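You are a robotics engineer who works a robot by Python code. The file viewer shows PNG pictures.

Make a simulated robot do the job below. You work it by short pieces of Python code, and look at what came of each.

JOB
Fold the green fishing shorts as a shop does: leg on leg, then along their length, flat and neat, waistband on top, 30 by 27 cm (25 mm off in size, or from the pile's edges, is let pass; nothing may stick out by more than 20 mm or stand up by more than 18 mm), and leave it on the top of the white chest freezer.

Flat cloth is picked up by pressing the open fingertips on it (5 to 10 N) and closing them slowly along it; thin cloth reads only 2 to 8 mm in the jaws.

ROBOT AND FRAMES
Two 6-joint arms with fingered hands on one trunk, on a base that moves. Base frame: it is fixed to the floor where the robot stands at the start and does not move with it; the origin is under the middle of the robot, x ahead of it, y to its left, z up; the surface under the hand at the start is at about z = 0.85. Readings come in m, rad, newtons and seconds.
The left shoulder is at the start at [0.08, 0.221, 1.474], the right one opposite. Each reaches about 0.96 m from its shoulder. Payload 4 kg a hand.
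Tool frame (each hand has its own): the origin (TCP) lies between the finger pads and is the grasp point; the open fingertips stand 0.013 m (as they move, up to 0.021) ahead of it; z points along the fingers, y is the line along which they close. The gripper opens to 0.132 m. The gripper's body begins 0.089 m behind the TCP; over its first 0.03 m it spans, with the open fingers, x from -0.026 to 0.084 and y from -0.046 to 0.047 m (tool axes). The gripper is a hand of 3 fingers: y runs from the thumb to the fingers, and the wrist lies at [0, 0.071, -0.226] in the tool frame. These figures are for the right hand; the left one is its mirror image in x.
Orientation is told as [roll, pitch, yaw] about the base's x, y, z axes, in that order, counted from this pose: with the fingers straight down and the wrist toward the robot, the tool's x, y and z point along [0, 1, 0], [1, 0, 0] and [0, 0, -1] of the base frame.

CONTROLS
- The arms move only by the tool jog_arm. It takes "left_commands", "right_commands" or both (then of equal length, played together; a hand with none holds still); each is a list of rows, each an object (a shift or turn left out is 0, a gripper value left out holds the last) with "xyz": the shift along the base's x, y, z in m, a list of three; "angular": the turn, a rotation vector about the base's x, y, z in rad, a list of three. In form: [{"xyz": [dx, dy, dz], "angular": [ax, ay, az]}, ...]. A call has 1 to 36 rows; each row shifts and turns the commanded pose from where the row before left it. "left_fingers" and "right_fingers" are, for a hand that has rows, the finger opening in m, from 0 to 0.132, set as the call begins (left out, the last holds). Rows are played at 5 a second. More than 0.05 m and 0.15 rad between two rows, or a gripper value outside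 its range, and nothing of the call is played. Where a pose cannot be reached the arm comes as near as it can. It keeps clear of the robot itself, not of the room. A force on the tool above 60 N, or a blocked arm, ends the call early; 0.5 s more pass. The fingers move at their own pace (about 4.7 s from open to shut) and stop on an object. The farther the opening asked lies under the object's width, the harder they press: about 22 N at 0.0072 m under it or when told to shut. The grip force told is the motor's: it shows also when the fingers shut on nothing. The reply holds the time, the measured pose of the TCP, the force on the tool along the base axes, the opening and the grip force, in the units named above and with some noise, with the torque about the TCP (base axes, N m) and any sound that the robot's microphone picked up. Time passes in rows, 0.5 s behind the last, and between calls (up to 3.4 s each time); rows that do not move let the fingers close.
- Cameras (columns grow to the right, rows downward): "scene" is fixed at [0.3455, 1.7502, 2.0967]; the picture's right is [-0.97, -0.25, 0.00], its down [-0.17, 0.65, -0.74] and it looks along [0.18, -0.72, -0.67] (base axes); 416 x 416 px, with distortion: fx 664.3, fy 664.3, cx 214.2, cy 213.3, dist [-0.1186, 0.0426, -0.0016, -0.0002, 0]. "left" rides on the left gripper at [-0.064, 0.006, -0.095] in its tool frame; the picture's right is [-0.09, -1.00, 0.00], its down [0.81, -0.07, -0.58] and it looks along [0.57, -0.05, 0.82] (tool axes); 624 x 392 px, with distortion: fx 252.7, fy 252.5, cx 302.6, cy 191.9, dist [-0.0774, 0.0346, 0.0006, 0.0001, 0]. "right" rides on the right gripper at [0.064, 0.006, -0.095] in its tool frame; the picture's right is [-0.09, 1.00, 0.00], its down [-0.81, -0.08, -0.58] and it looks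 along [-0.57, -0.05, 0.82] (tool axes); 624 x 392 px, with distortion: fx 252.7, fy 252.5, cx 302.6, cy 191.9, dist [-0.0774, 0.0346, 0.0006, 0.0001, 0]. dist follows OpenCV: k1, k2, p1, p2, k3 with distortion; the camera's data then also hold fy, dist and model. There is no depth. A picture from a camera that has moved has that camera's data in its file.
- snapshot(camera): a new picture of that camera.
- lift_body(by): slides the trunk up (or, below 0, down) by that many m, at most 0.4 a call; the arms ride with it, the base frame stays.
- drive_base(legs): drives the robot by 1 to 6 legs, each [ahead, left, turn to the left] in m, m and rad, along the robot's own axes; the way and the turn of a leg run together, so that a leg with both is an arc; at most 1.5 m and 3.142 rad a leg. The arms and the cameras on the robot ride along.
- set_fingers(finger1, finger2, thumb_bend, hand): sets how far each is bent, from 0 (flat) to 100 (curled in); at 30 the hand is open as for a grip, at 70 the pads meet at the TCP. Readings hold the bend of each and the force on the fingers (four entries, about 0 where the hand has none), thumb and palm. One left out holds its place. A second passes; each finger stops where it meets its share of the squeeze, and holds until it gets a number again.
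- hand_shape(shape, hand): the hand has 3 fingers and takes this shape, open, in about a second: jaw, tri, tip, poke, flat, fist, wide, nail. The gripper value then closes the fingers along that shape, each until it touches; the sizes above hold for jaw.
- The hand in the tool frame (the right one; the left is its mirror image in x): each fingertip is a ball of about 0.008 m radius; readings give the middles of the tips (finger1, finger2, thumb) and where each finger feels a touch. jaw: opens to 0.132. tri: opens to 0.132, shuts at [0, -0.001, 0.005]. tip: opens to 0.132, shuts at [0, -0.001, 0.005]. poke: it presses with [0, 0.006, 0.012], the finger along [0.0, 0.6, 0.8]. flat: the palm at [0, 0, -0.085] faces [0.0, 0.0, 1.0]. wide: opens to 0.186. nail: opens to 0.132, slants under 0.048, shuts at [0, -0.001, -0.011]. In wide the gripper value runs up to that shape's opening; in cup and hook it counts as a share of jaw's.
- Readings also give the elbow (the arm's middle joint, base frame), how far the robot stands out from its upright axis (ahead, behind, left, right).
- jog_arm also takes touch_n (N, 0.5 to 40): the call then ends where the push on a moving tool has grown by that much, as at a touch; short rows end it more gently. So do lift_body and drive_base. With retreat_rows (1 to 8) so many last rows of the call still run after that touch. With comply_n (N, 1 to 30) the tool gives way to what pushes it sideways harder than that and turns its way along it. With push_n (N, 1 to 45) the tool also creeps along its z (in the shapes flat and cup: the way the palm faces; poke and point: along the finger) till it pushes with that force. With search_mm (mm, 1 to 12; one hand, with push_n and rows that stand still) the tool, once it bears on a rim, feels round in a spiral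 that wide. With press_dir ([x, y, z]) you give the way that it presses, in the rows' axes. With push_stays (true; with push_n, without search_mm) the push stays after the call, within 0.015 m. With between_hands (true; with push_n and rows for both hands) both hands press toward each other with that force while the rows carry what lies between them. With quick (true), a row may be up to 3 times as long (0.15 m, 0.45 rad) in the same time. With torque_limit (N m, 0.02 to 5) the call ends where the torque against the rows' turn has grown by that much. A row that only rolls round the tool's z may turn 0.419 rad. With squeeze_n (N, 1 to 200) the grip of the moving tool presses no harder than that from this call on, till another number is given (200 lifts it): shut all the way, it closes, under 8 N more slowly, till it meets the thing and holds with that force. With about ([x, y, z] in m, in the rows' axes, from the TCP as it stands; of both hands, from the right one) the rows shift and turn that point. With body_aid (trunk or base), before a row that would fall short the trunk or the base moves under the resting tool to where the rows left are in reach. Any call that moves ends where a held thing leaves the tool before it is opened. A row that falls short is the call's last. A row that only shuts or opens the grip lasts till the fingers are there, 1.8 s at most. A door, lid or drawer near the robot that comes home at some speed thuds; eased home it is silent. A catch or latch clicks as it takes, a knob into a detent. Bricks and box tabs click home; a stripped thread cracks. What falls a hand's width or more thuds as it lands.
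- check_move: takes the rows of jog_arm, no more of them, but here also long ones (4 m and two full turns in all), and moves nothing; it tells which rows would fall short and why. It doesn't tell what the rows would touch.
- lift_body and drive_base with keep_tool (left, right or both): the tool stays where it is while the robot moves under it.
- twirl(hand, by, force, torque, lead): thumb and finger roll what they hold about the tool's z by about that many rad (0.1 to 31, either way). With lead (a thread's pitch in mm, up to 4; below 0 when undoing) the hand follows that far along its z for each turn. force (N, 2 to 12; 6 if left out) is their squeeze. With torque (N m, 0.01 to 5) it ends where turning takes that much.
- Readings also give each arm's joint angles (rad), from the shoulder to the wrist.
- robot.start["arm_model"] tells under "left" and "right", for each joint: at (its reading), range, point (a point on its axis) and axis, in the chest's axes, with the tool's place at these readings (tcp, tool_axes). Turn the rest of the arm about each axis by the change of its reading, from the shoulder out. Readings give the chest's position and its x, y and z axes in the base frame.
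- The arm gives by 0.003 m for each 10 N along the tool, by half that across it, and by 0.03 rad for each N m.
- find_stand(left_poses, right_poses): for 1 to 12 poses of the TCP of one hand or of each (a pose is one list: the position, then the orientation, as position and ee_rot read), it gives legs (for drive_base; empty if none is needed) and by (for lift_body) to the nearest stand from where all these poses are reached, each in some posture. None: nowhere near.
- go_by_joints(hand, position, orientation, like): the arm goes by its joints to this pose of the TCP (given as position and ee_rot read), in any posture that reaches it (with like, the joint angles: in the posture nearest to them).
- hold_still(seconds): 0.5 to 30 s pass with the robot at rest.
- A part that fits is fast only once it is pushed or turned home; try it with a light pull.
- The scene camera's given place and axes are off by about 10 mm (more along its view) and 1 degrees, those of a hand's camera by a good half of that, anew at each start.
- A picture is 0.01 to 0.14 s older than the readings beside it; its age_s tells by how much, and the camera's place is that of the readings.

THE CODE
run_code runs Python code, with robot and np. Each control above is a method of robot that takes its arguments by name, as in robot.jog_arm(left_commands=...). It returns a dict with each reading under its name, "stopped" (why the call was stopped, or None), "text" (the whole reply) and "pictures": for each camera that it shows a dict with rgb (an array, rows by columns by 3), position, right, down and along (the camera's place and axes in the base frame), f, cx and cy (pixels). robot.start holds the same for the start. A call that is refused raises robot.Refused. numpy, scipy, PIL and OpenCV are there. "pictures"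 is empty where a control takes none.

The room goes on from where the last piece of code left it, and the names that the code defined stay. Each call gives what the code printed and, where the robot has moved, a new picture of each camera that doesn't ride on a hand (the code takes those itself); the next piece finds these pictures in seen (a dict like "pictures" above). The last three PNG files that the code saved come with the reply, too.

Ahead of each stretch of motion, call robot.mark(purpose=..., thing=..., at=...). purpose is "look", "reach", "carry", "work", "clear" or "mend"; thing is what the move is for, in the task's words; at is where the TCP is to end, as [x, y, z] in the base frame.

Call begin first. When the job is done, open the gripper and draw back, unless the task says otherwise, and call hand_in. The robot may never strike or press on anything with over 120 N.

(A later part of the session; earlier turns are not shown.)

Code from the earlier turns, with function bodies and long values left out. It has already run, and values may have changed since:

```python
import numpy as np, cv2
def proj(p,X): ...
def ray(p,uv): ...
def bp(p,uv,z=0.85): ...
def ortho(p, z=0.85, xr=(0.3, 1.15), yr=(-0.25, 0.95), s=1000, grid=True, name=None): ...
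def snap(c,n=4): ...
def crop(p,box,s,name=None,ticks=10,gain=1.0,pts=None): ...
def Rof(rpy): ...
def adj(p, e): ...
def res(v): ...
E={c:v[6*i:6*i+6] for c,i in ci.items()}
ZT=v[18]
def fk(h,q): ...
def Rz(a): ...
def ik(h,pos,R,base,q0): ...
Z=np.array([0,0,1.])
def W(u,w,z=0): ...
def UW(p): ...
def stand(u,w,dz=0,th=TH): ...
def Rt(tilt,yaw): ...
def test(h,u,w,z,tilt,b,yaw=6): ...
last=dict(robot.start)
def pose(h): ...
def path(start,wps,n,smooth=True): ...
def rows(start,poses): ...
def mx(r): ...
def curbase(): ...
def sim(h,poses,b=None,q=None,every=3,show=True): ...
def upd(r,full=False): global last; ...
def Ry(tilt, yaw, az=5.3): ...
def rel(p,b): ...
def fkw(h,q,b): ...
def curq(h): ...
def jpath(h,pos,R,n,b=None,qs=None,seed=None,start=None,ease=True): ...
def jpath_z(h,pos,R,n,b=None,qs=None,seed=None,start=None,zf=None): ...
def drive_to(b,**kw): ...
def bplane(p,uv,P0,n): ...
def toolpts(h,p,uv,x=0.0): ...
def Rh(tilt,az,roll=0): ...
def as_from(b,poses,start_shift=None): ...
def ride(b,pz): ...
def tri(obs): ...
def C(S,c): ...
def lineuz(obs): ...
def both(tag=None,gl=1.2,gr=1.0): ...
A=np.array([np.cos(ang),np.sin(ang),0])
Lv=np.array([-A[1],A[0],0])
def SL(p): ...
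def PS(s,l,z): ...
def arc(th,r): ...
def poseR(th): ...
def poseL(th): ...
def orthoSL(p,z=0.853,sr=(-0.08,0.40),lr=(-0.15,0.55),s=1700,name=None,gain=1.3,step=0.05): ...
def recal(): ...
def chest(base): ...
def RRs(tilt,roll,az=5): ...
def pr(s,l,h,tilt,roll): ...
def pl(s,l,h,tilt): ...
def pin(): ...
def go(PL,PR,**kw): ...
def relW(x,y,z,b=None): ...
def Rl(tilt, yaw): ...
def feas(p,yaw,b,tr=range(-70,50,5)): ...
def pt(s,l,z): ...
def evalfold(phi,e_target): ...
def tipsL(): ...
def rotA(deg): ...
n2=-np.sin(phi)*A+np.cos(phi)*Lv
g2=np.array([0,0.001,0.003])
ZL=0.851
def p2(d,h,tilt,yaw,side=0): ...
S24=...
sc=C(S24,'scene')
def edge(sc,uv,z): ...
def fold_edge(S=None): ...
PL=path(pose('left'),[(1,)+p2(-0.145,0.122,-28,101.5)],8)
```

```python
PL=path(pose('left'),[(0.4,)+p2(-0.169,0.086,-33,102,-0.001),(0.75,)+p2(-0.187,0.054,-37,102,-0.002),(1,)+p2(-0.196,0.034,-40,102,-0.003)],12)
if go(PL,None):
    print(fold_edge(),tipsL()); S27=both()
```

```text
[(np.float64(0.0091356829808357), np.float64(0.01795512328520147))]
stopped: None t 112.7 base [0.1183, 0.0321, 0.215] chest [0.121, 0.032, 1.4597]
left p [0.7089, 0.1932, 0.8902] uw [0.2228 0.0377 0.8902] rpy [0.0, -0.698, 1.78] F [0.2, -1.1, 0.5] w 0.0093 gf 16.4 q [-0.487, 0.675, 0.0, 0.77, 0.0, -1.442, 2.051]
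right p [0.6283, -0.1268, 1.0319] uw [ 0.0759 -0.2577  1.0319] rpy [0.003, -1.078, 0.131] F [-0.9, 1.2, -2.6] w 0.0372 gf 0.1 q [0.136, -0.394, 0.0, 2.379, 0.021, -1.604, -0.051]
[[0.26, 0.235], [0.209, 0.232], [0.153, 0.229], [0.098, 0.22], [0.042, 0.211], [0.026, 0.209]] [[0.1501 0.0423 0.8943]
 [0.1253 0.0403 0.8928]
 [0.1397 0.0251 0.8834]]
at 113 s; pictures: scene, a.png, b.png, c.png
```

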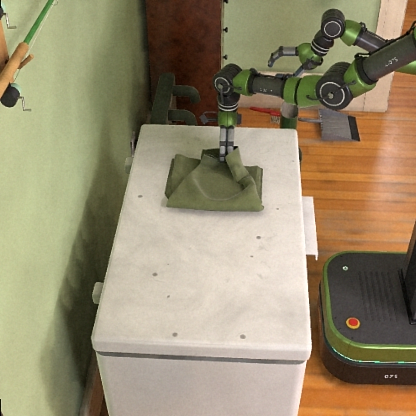

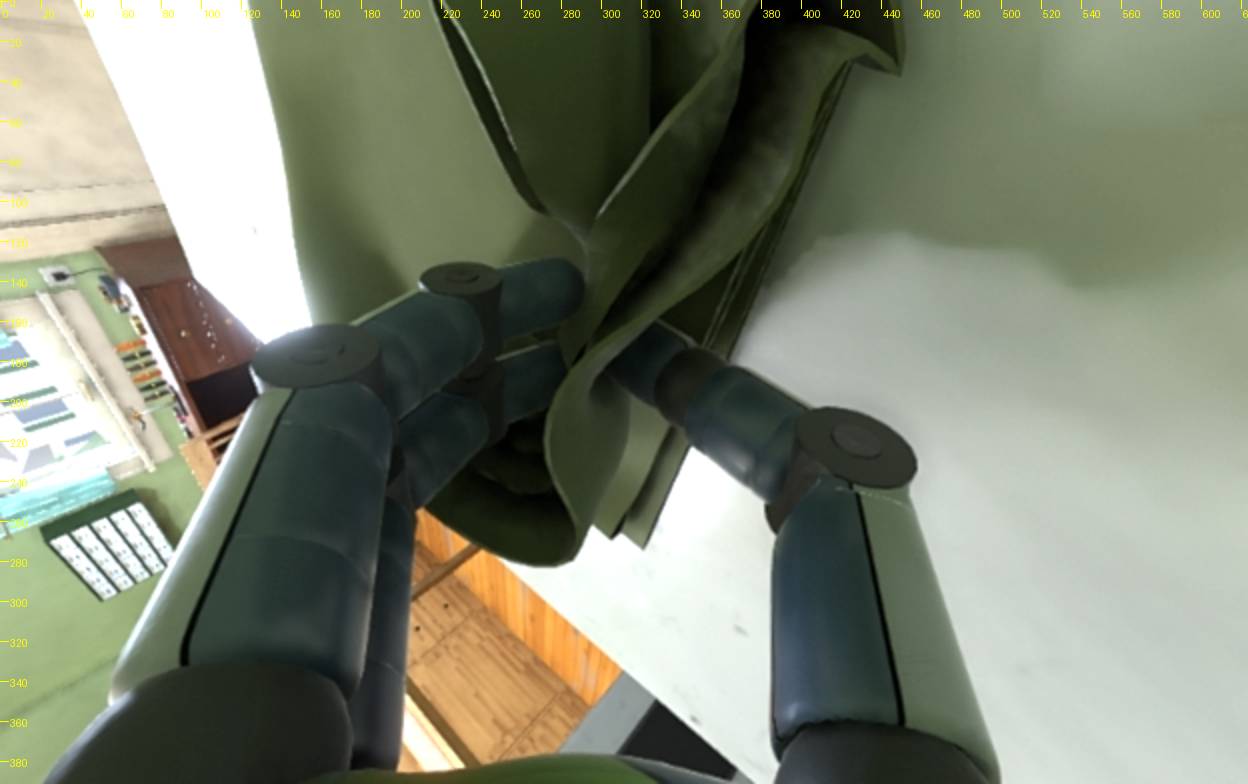

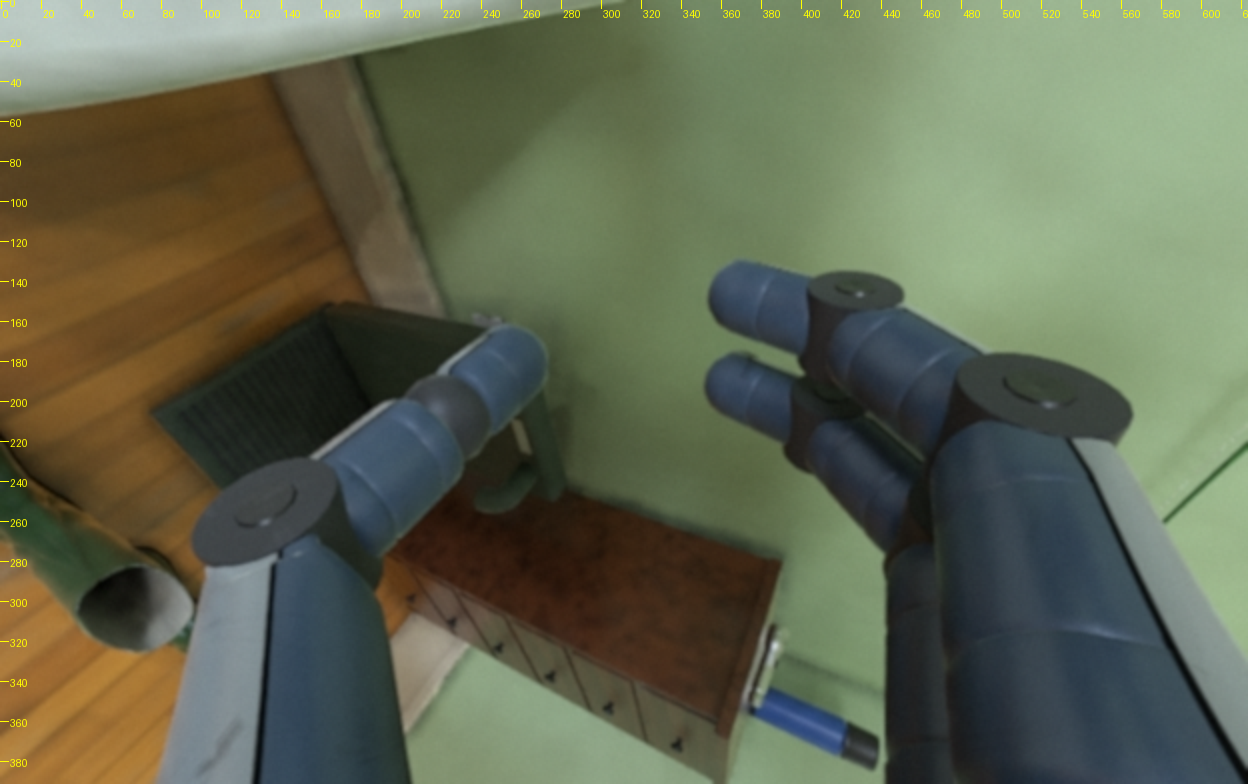

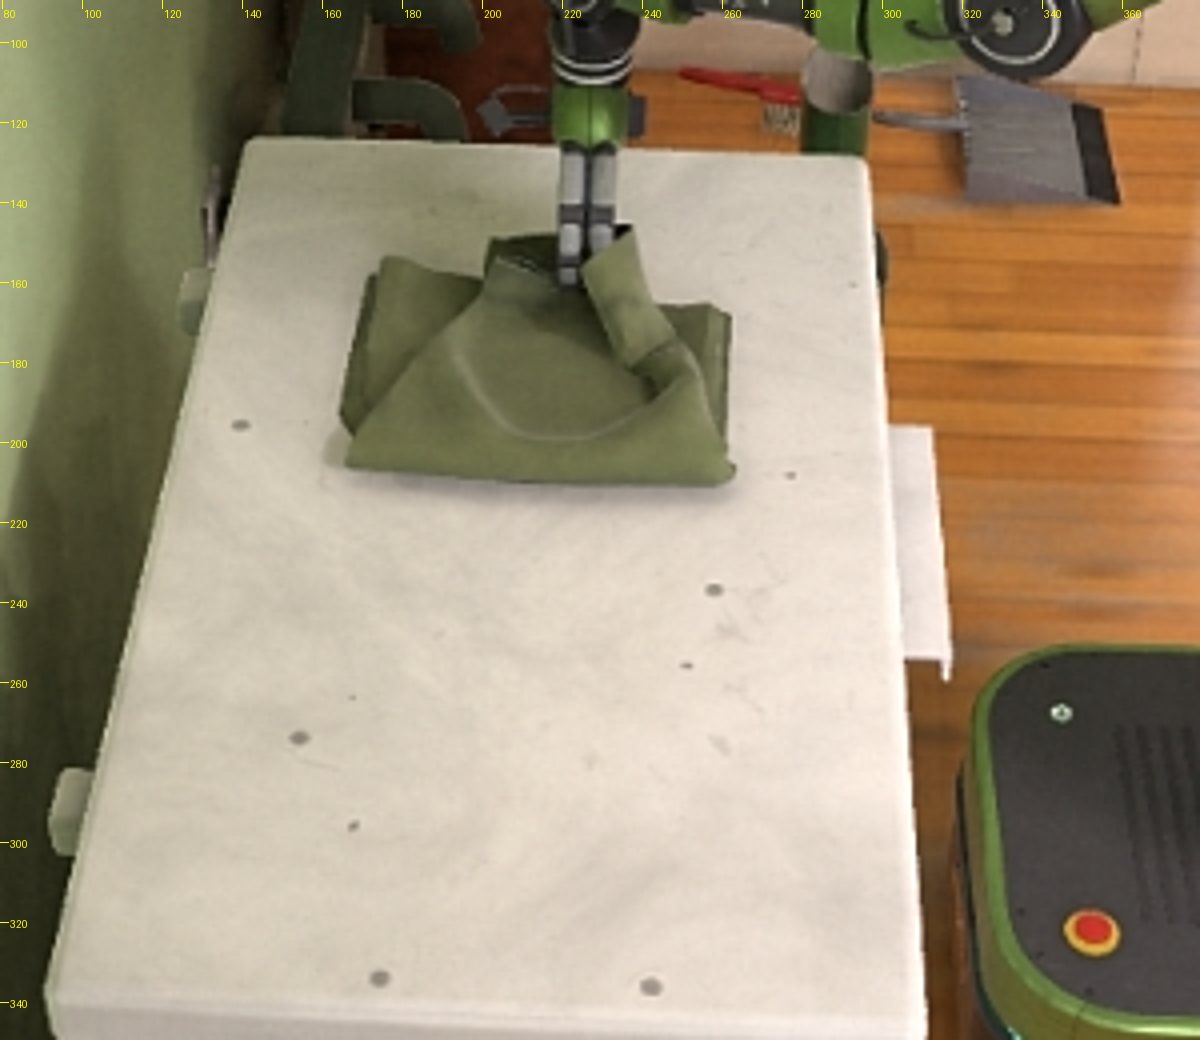

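```python
p,R_=pose('left')
PL=path(pose('left'),[(1,p+Z*0.004-n2*0.004,Rl(-36,102))],6)
robot.mark(purpose='clear',thing='waistband of the shorts',at=[float(x) for x in PL[-1][0]])
if go(PL,None,left_fingers=0.04):
    print(fold_edge(),tipsL()); S28=both(); crop(snap('scene',6),(150,120,280,225),9,'b.png',gain=1.6)
```

```text
[(np.float64(0.0009428090415821073), np.float64(0.011613644702466008))]
stopped: None t 114.2 base [0.1183, 0.0321, 0.215] chest [0.1207, 0.0324, 1.4597]
left p [0.7095, 0.1888, 0.8947] uw [0.2224 0.0333 0.8947] rpy [-0.002, -0.63, 1.778] F [0.3, -0.5, 0.0] w 0.039 gf 0.2 q [-0.473, 0.642, 0.0, 0.859, 0.059, -1.466, 2.028]
right p [0.6282, -0.1266, 1.032] uw [ 0.0758 -0.2575  1.032 ] rpy [0.002, -1.078, 0.133] F [-0.8, 1.3, -2.6] w 0.0372 gf 0.1 q [0.136, -0.394, 0.0, 2.379, 0.021, -1.604, -0.051]
[[0.26, 0.236], [0.209, 0.233], [0.153, 0.23], [0.098, 0.22], [0.042, 0.211], [0.026, 0.209]] [[0.1484 0.0522 0.907 ]
 [0.1245 0.0502 0.9072]
 [0.1417 0.0044 0.8729]]
at 114 s; pictures: scene, a.png, c.png, b.png
```

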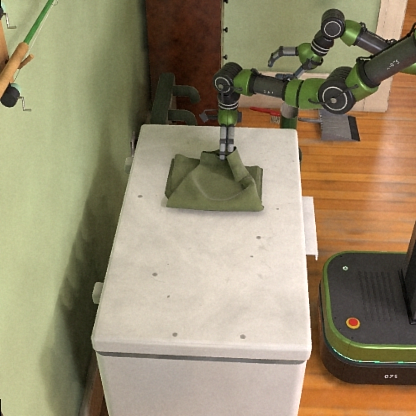

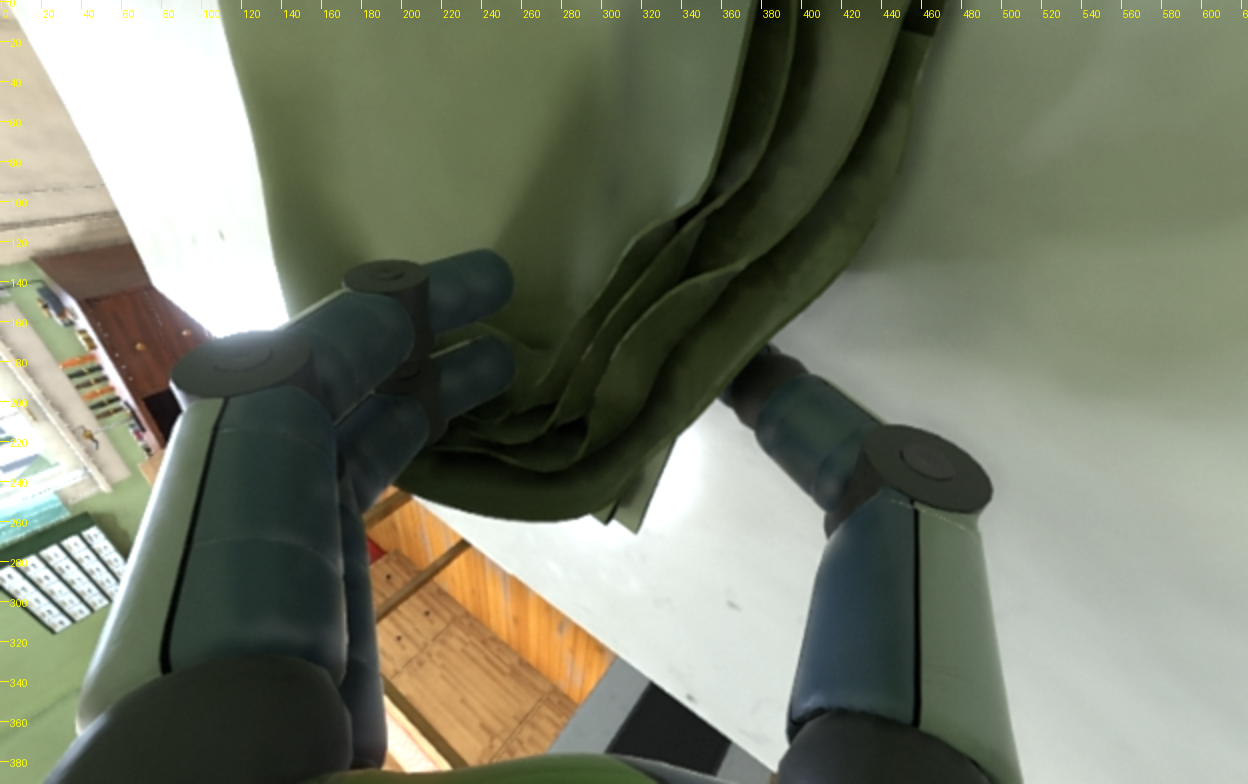

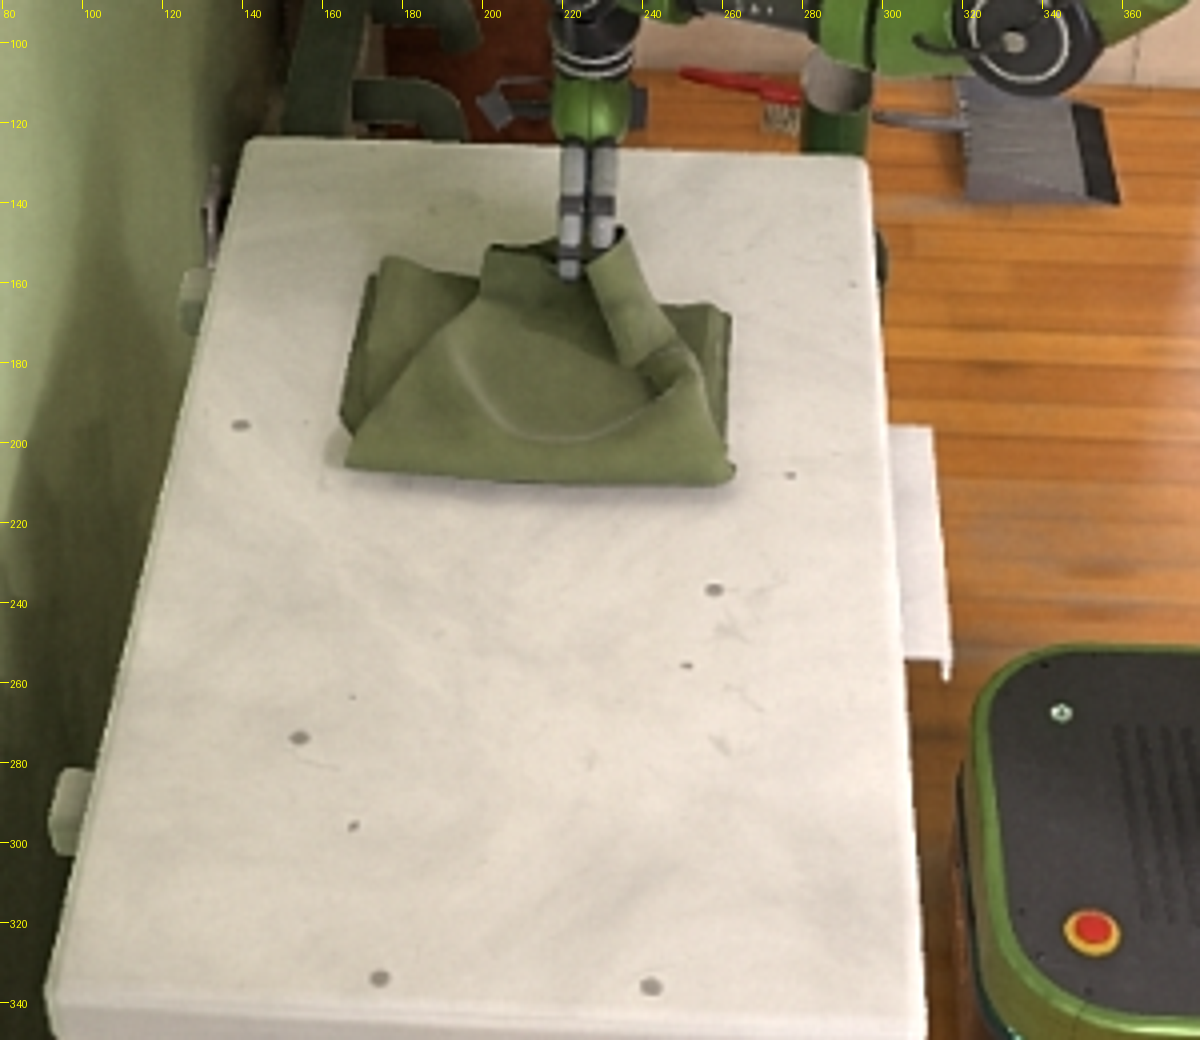

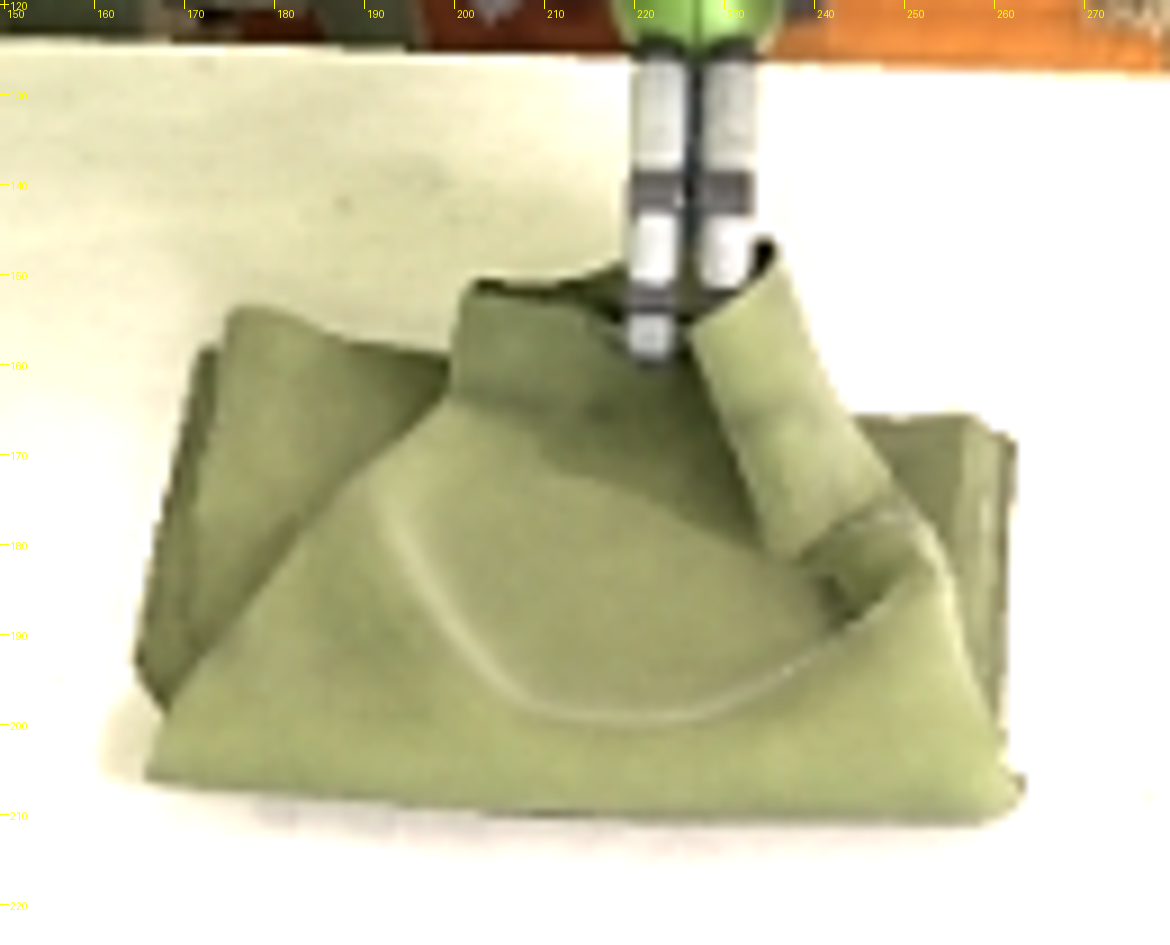

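```python
p,R_=pose('left')
PL=path(pose('left'),[(0.35,p-A*0.022-Lv*0.018,R_),(0.7,p-A*0.055-Lv*0.028-Z*0.002,R_),(1,p-A*0.088-Lv*0.032-Z*0.002,R_)],14)
robot.mark(purpose='work',thing='shorts: smooth the turned-over waistband corner',at=[float(x) for x in PL[-1][0]])
if go(PL,None):
    print(fold_edge(),tipsL()); S29=both(); crop(snap('scene',6),(150,120,280,225),9,'b.png',gain=1.6)
```

```text
[(np.float64(0.008288907878172899), np.float64(5.103915968976985e-17))]
stopped: None t 117.4 base [0.1183, 0.0321, 0.215] chest [0.12, 0.0323, 1.4597]
left p [0.6246, 0.149, 0.8933] uw [0.131  0.0125 0.8933] rpy [-0.003, -0.628, 1.778] F [0.8, -0.2, 0.3] w 0.039 gf 0.0 q [-0.586, 0.4, 0.0, 1.25, 0.056, -1.607, 2.152]
right p [0.628, -0.1266, 1.0321] uw [ 0.0756 -0.2575  1.0321] rpy [0.002, -1.078, 0.133] F [-0.9, 1.1, -2.6] w 0.0372 gf 0.0 q [0.136, -0.393, 0.0, 2.379, 0.021, -1.604, -0.051]
[[0.26, 0.235], [0.209, 0.232], [0.153, 0.227], [0.098, 0.22], [0.042, 0.211], [0.026, 0.209]] [[ 0.0602  0.0204  0.9055]
 [ 0.0363  0.0185  0.9058]
 [ 0.054  -0.0267  0.8735]]
at 117 s; pictures: scene, a.png, c.png, b.png
```

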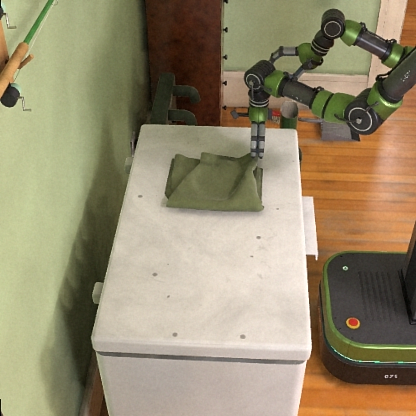

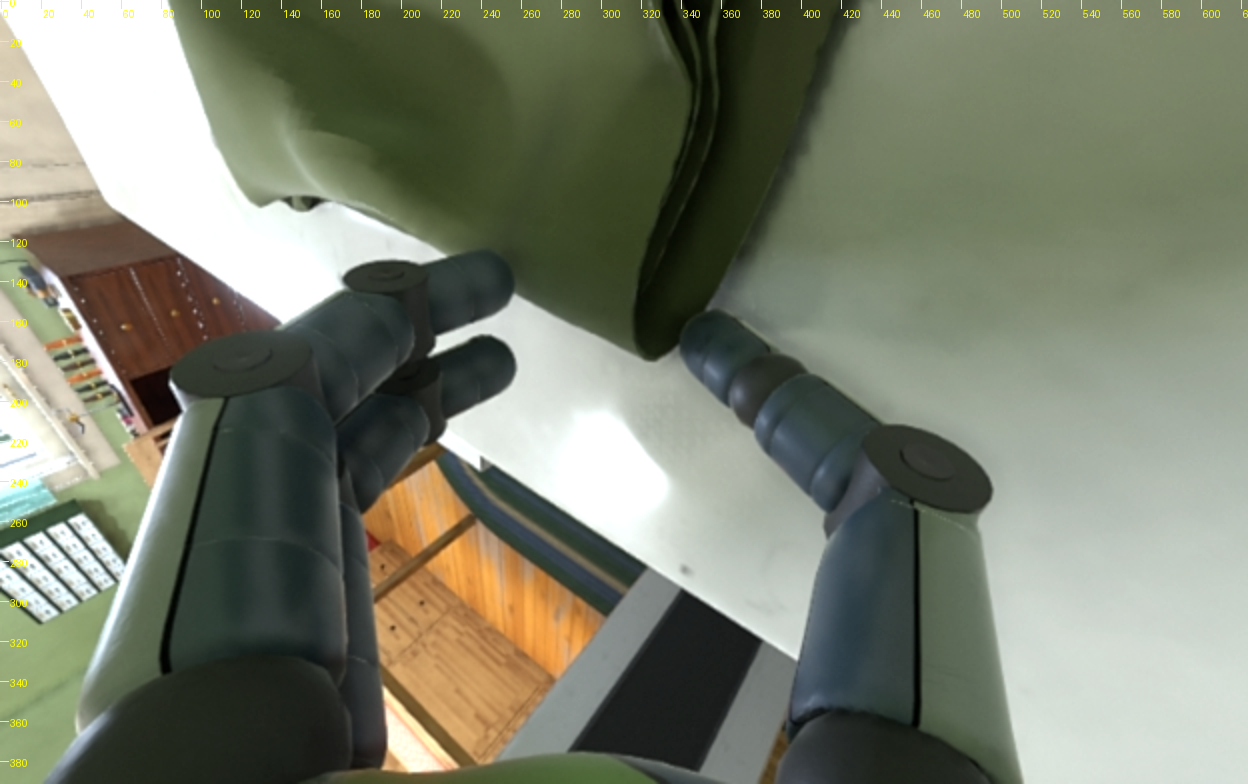

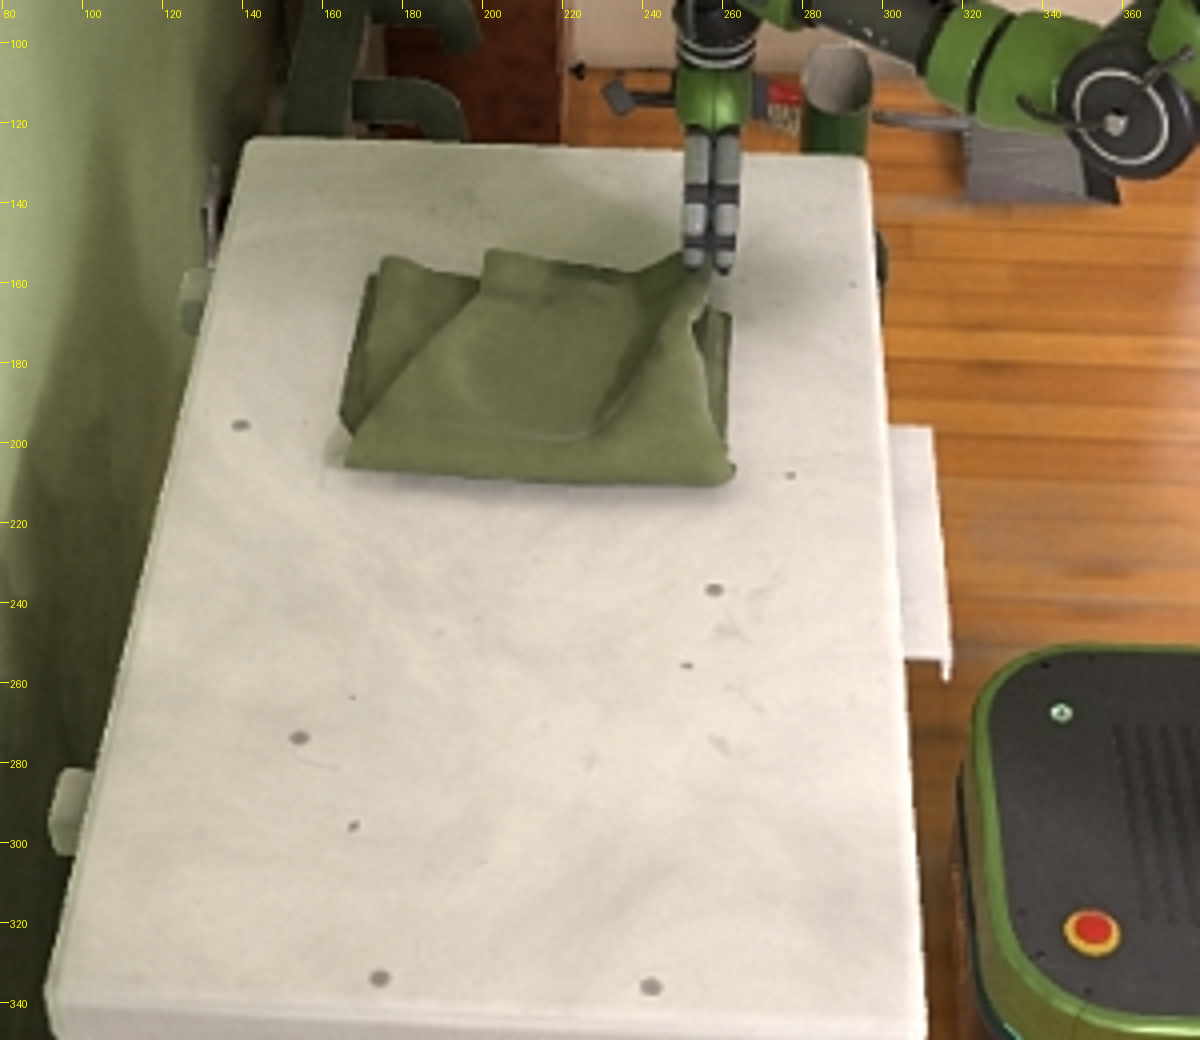

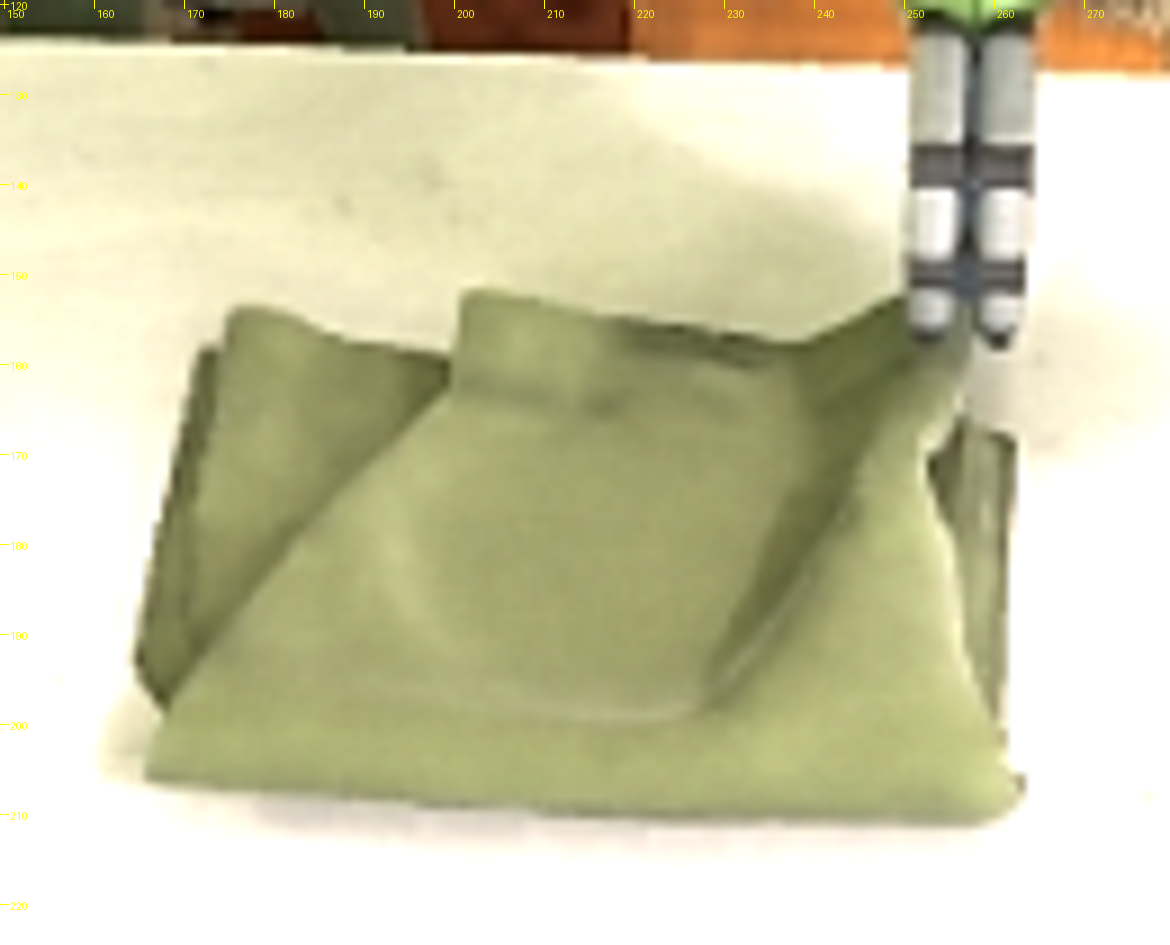

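```python
lc=adj(snap('left',5),E['left']); sc=adj(snap('scene',8),E['scene']); print(SL(lc['position']))
crop(lc,(70,0,440,220),3,'a.png',gain=2.0,ticks=20)
for nm,uv in [('nose',(325,179)),('top edge',(317,150)),('top edge',(335,85)),('top edge',(345,45)),('bottom',(356,148)),('bottom',(385,80)),('bottom',(412,5))]:
    print(nm,[ (SL(bplane(lc,[uv],PS(0,l,0),Lv))[0]-[0,0,ZT]).round(3).tolist() for l in (-0.03,-0.015,0.0,0.015)])
for nm,uv in [('peak',(250,152)),('mid',(238,157.5)),('far corner',(202,151.5))]:
    print(nm,[ (SL(bplane(sc,[uv],PS(0,l,0),Lv))[0]-[0,0,ZT]).round(3).tolist() for l in (-0.03,-0.015,0.0,0.015)])
```

```text
[ 0.1174 -0.0544  0.9776]
nose [[0.075, -0.03, 0.072], [0.049, -0.015, 0.037], [0.024, 0.0, 0.001], [-0.002, 0.015, -0.034]]
top edge [[0.089, -0.03, 0.082], [0.071, -0.015, 0.052], [0.053, -0.0, 0.023], [0.036, 0.015, -0.006]]
top edge [[0.104, -0.03, 0.081], [0.096, -0.015, 0.051], [0.087, 0.0, 0.021], [0.079, 0.015, -0.008]]
top edge [[0.112, -0.03, 0.081], [0.108, -0.015, 0.052], [0.104, -0.0, 0.022], [0.101, 0.015, -0.008]]
bottom [[0.08, -0.03, 0.054], [0.057, -0.015, 0.008], [0.034, -0.0, -0.039], [0.011, 0.015, -0.085]]
bottom [[0.102, -0.03, 0.05], [0.093, -0.015, 0.0], [0.083, 0.0, -0.049], [0.074, 0.015, -0.098]]
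bottom [[0.121, -0.03, 0.05], [0.123, -0.015, 0.001], [0.125, 0.0, -0.048], [0.128, 0.015, -0.097]]
peak [[0.075, -0.03, 0.03], [0.073, -0.015, 0.041], [0.072, 0.0, 0.053], [0.071, 0.015, 0.064]]
mid [[0.111, -0.03, 0.004], [0.109, -0.015, 0.016], [0.107, 0.0, 0.027], [0.106, 0.015, 0.038]]
far corner [[0.224, -0.03, 0.012], [0.221, -0.015, 0.023], [0.218, -0.0, 0.035], [0.215, 0.015, 0.046]]
at 117 s; pictures: a.png
```

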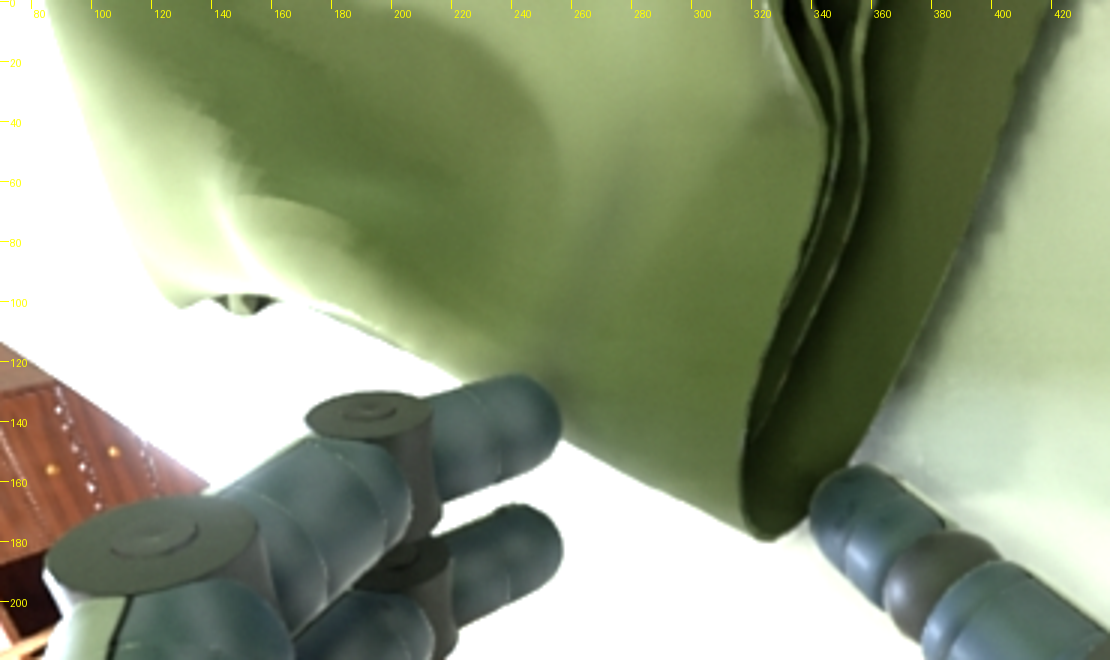

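```python
p,R_=pose('left'); th=np.array(last['left_fingertips'][2]); R2=Rl(-42,102)
PL=path(pose('left'),[(0.4,PS(0.066,-0.024,0.872)-R2@th,R2),(1,PS(0.067,0.005,0.873)-R2@th,R2)],8)
robot.mark(purpose='mend',thing='shorts: slack at the near waistband corner',at=[float(x) for x in PL[-1][0]])
if go(PL,None):
    print(fold_edge(),tipsL()); S30=both(gl=1.7); crop(snap('scene',6),(150,120,280,225),9,'b.png',gain=1.6)
```

```text
[(np.float64(0.009003618949765738), np.float64(0.03285781417388411))]
stopped: None t 119.5 base [0.1183, 0.0321, 0.215] chest [0.1203, 0.0324, 1.4597]
left p [0.635, 0.1793, 0.8945] uw [0.1476 0.0399 0.8945] rpy [0.002, -0.735, 1.777] F [0.0, -1.3, 0.4] w 0.039 gf 0.0 q [-0.562, 0.44, 0.0, 1.166, -0.031, -1.623, 2.124]
right p [0.6281, -0.1265, 1.0321] uw [ 0.0757 -0.2574  1.0321] rpy [0.002, -1.078, 0.133] F [-0.7, 1.6, -2.3] w 0.0372 gf 0.0 q [0.136, -0.393, 0.0, 2.379, 0.021, -1.604, -0.051]
[[0.26, 0.236], [0.209, 0.232], [0.153, 0.227], [0.098, 0.22], [0.042, 0.211], [0.026, 0.209]] [[0.0735 0.0482 0.9093]
 [0.0497 0.0462 0.9098]
 [0.0669 0.0047 0.8726]]
at 120 s; pictures: scene, a.png, c.png, b.png
```

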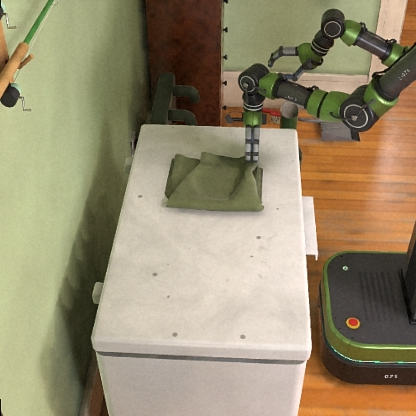

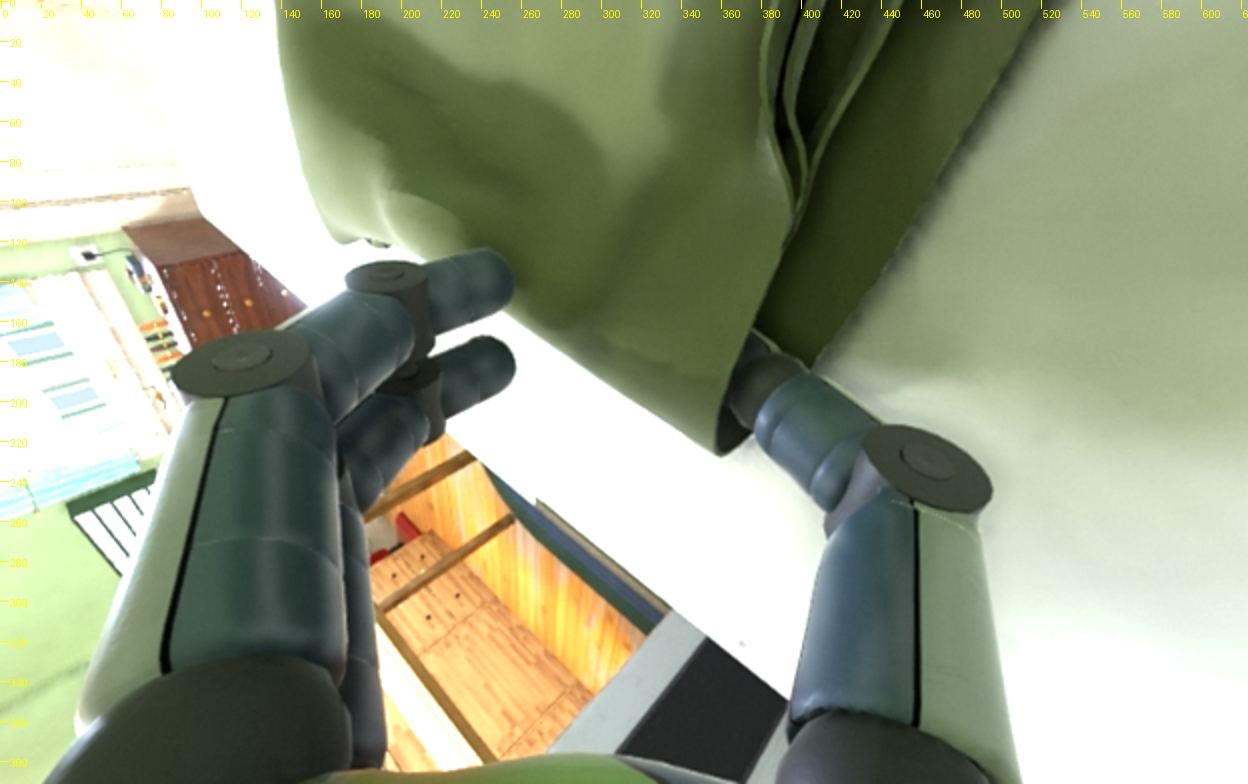

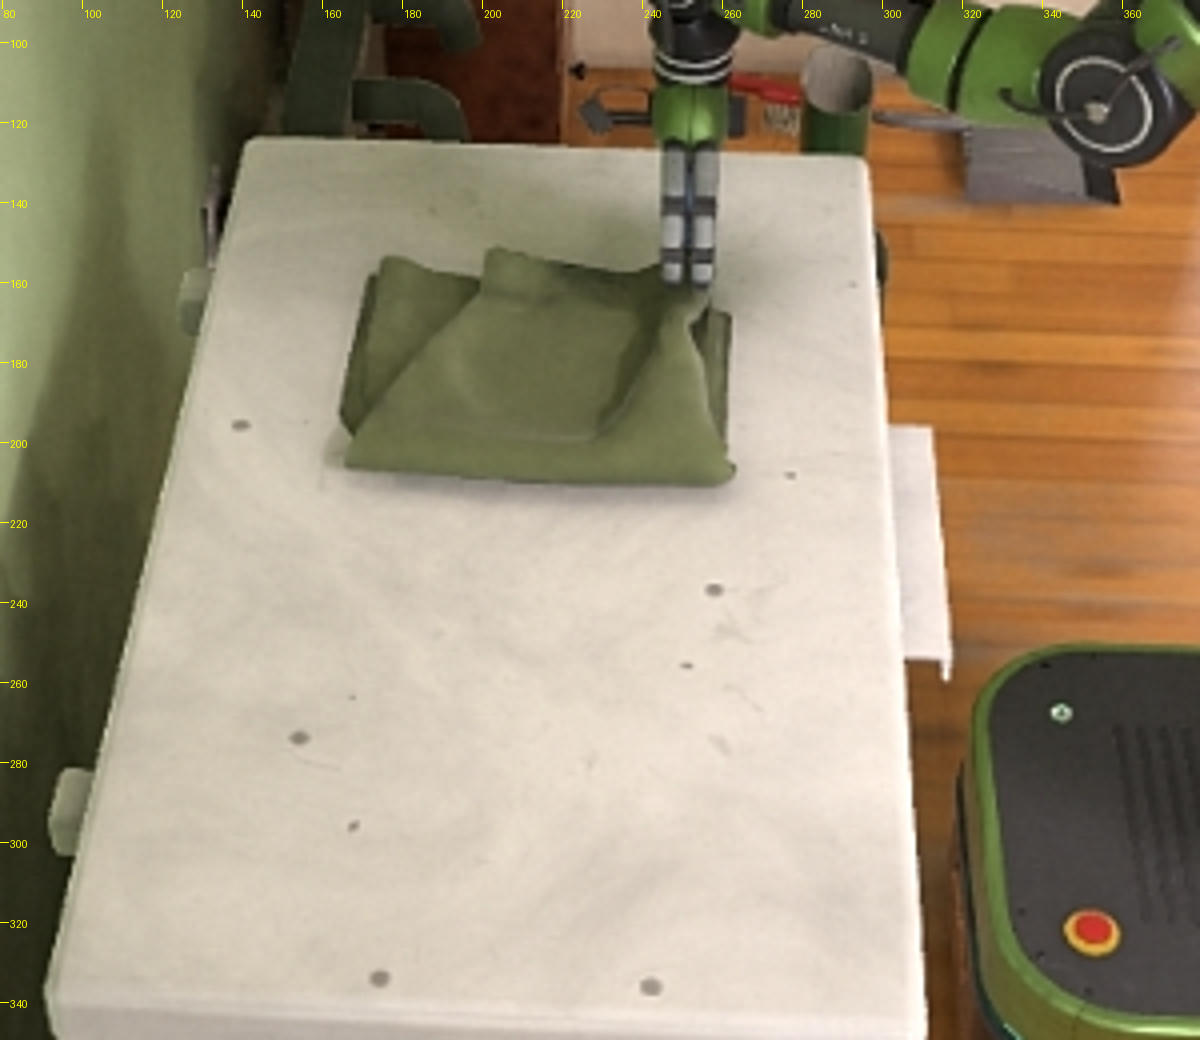

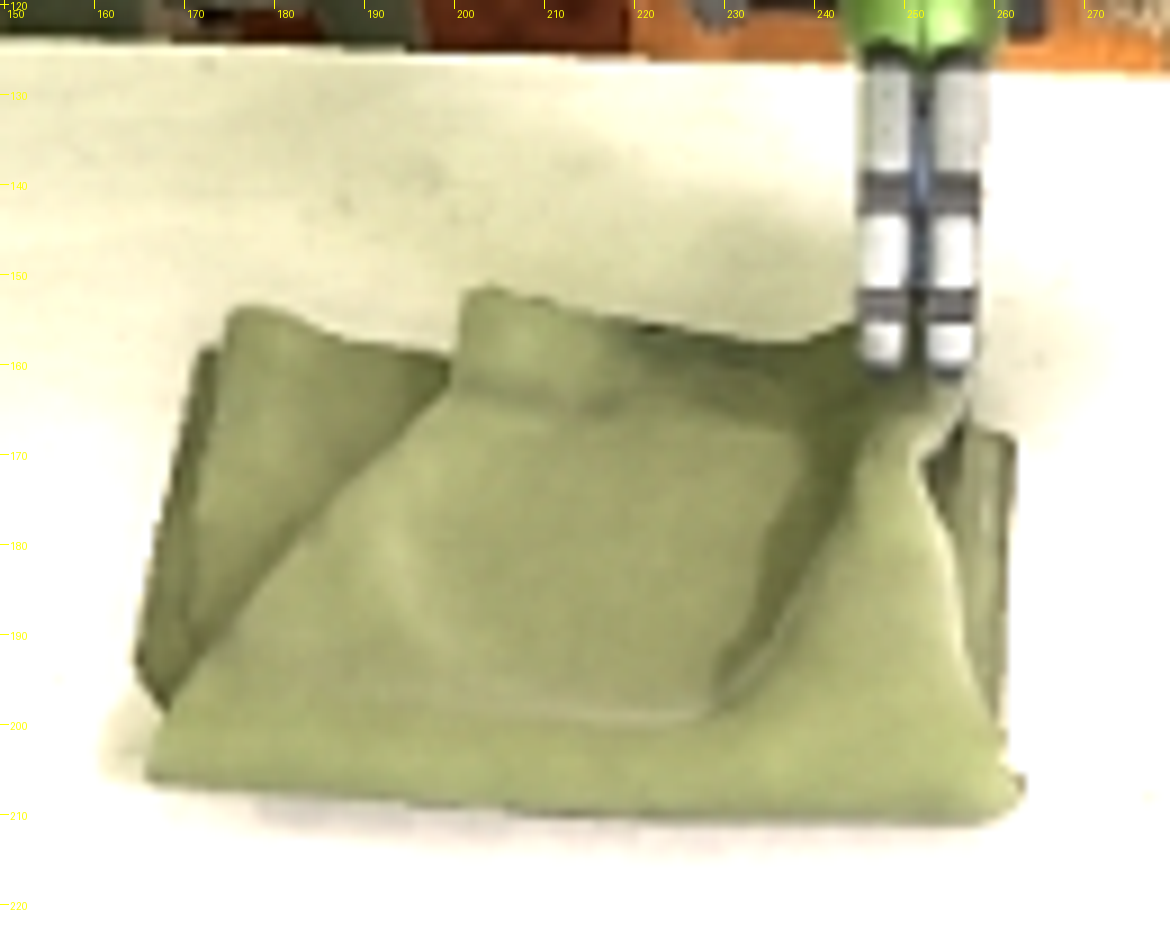

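```python
print(g2)
print(last['text'][:2500])
S=both()
```

```text
[0.    0.001 0.003]
time_s: 119.5
left_position: [0.635, 0.1793, 0.8945]
left_ee_rot: [0.002, -0.735, 1.777]
left_force: [0.0, -1.3, 0.4]
left_ft_torque: [0.11, -0.03, -0.04]
left_grip_width: 0.039
left_finger_force: 0.0
left_shape: jaw
left_bend: [58.0, 58.0, 58.0]
left_finger forces: [0.0, 0.0, 0.0, 0.1, 0.0, 0.0]
left_fingertips: [[-0.0119, 0.0278, 0.0051], [0.012, 0.0286, 0.0053], [-0.0004, -0.0283, 0.0039]]
left_joint angles: [-0.562, 0.44, 0.0, 1.166, -0.031, -1.623, 2.124]
left_elbow: [0.331, 0.2, 1.137]
right_position: [0.6281, -0.1265, 1.0321]
right_ee_rot: [0.002, -1.078, 0.133]
right_force: [-0.7, 1.6, -2.3]
right_ft_torque: [-0.07, -0.41, -0.28]
right_grip_width: 0.0372
right_finger_force: 0.0
right_shape: jaw
right_bend: [59.0, 59.0, 59.0]
right_finger forces: [0.0, 0.0, 0.0, 0.1, 0.0, 0.0]
right_fingertips: [[0.0124, 0.026, 0.0043], [-0.0117, 0.0256, 0.0045], [0.0003, -0.0269, 0.0038]]
right_joint angles: [0.136, -0.393, 0.0, 2.379, 0.021, -1.604, -0.051]
right_elbow: [0.135, -0.174, 1.099]
left joints allow a turn about the tool's z of: [1.222, -0.873]
trunk travel left (down, up): [-0.712, 0.128]
robot x, y, heading: [0.1183, 0.0321, 0.215]
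stands out: [0.62, 0.29, 0.32, 0.3]
chest position: [0.1203, 0.0324, 1.4597]
chest axes: [[0.9769, 0.2139, -0.0017], [-0.2139, 0.9769, 0.0006], [0.0018, -0.0003, 1.0]]
at 120 s; pictures: a.png, b.png, c.png
```

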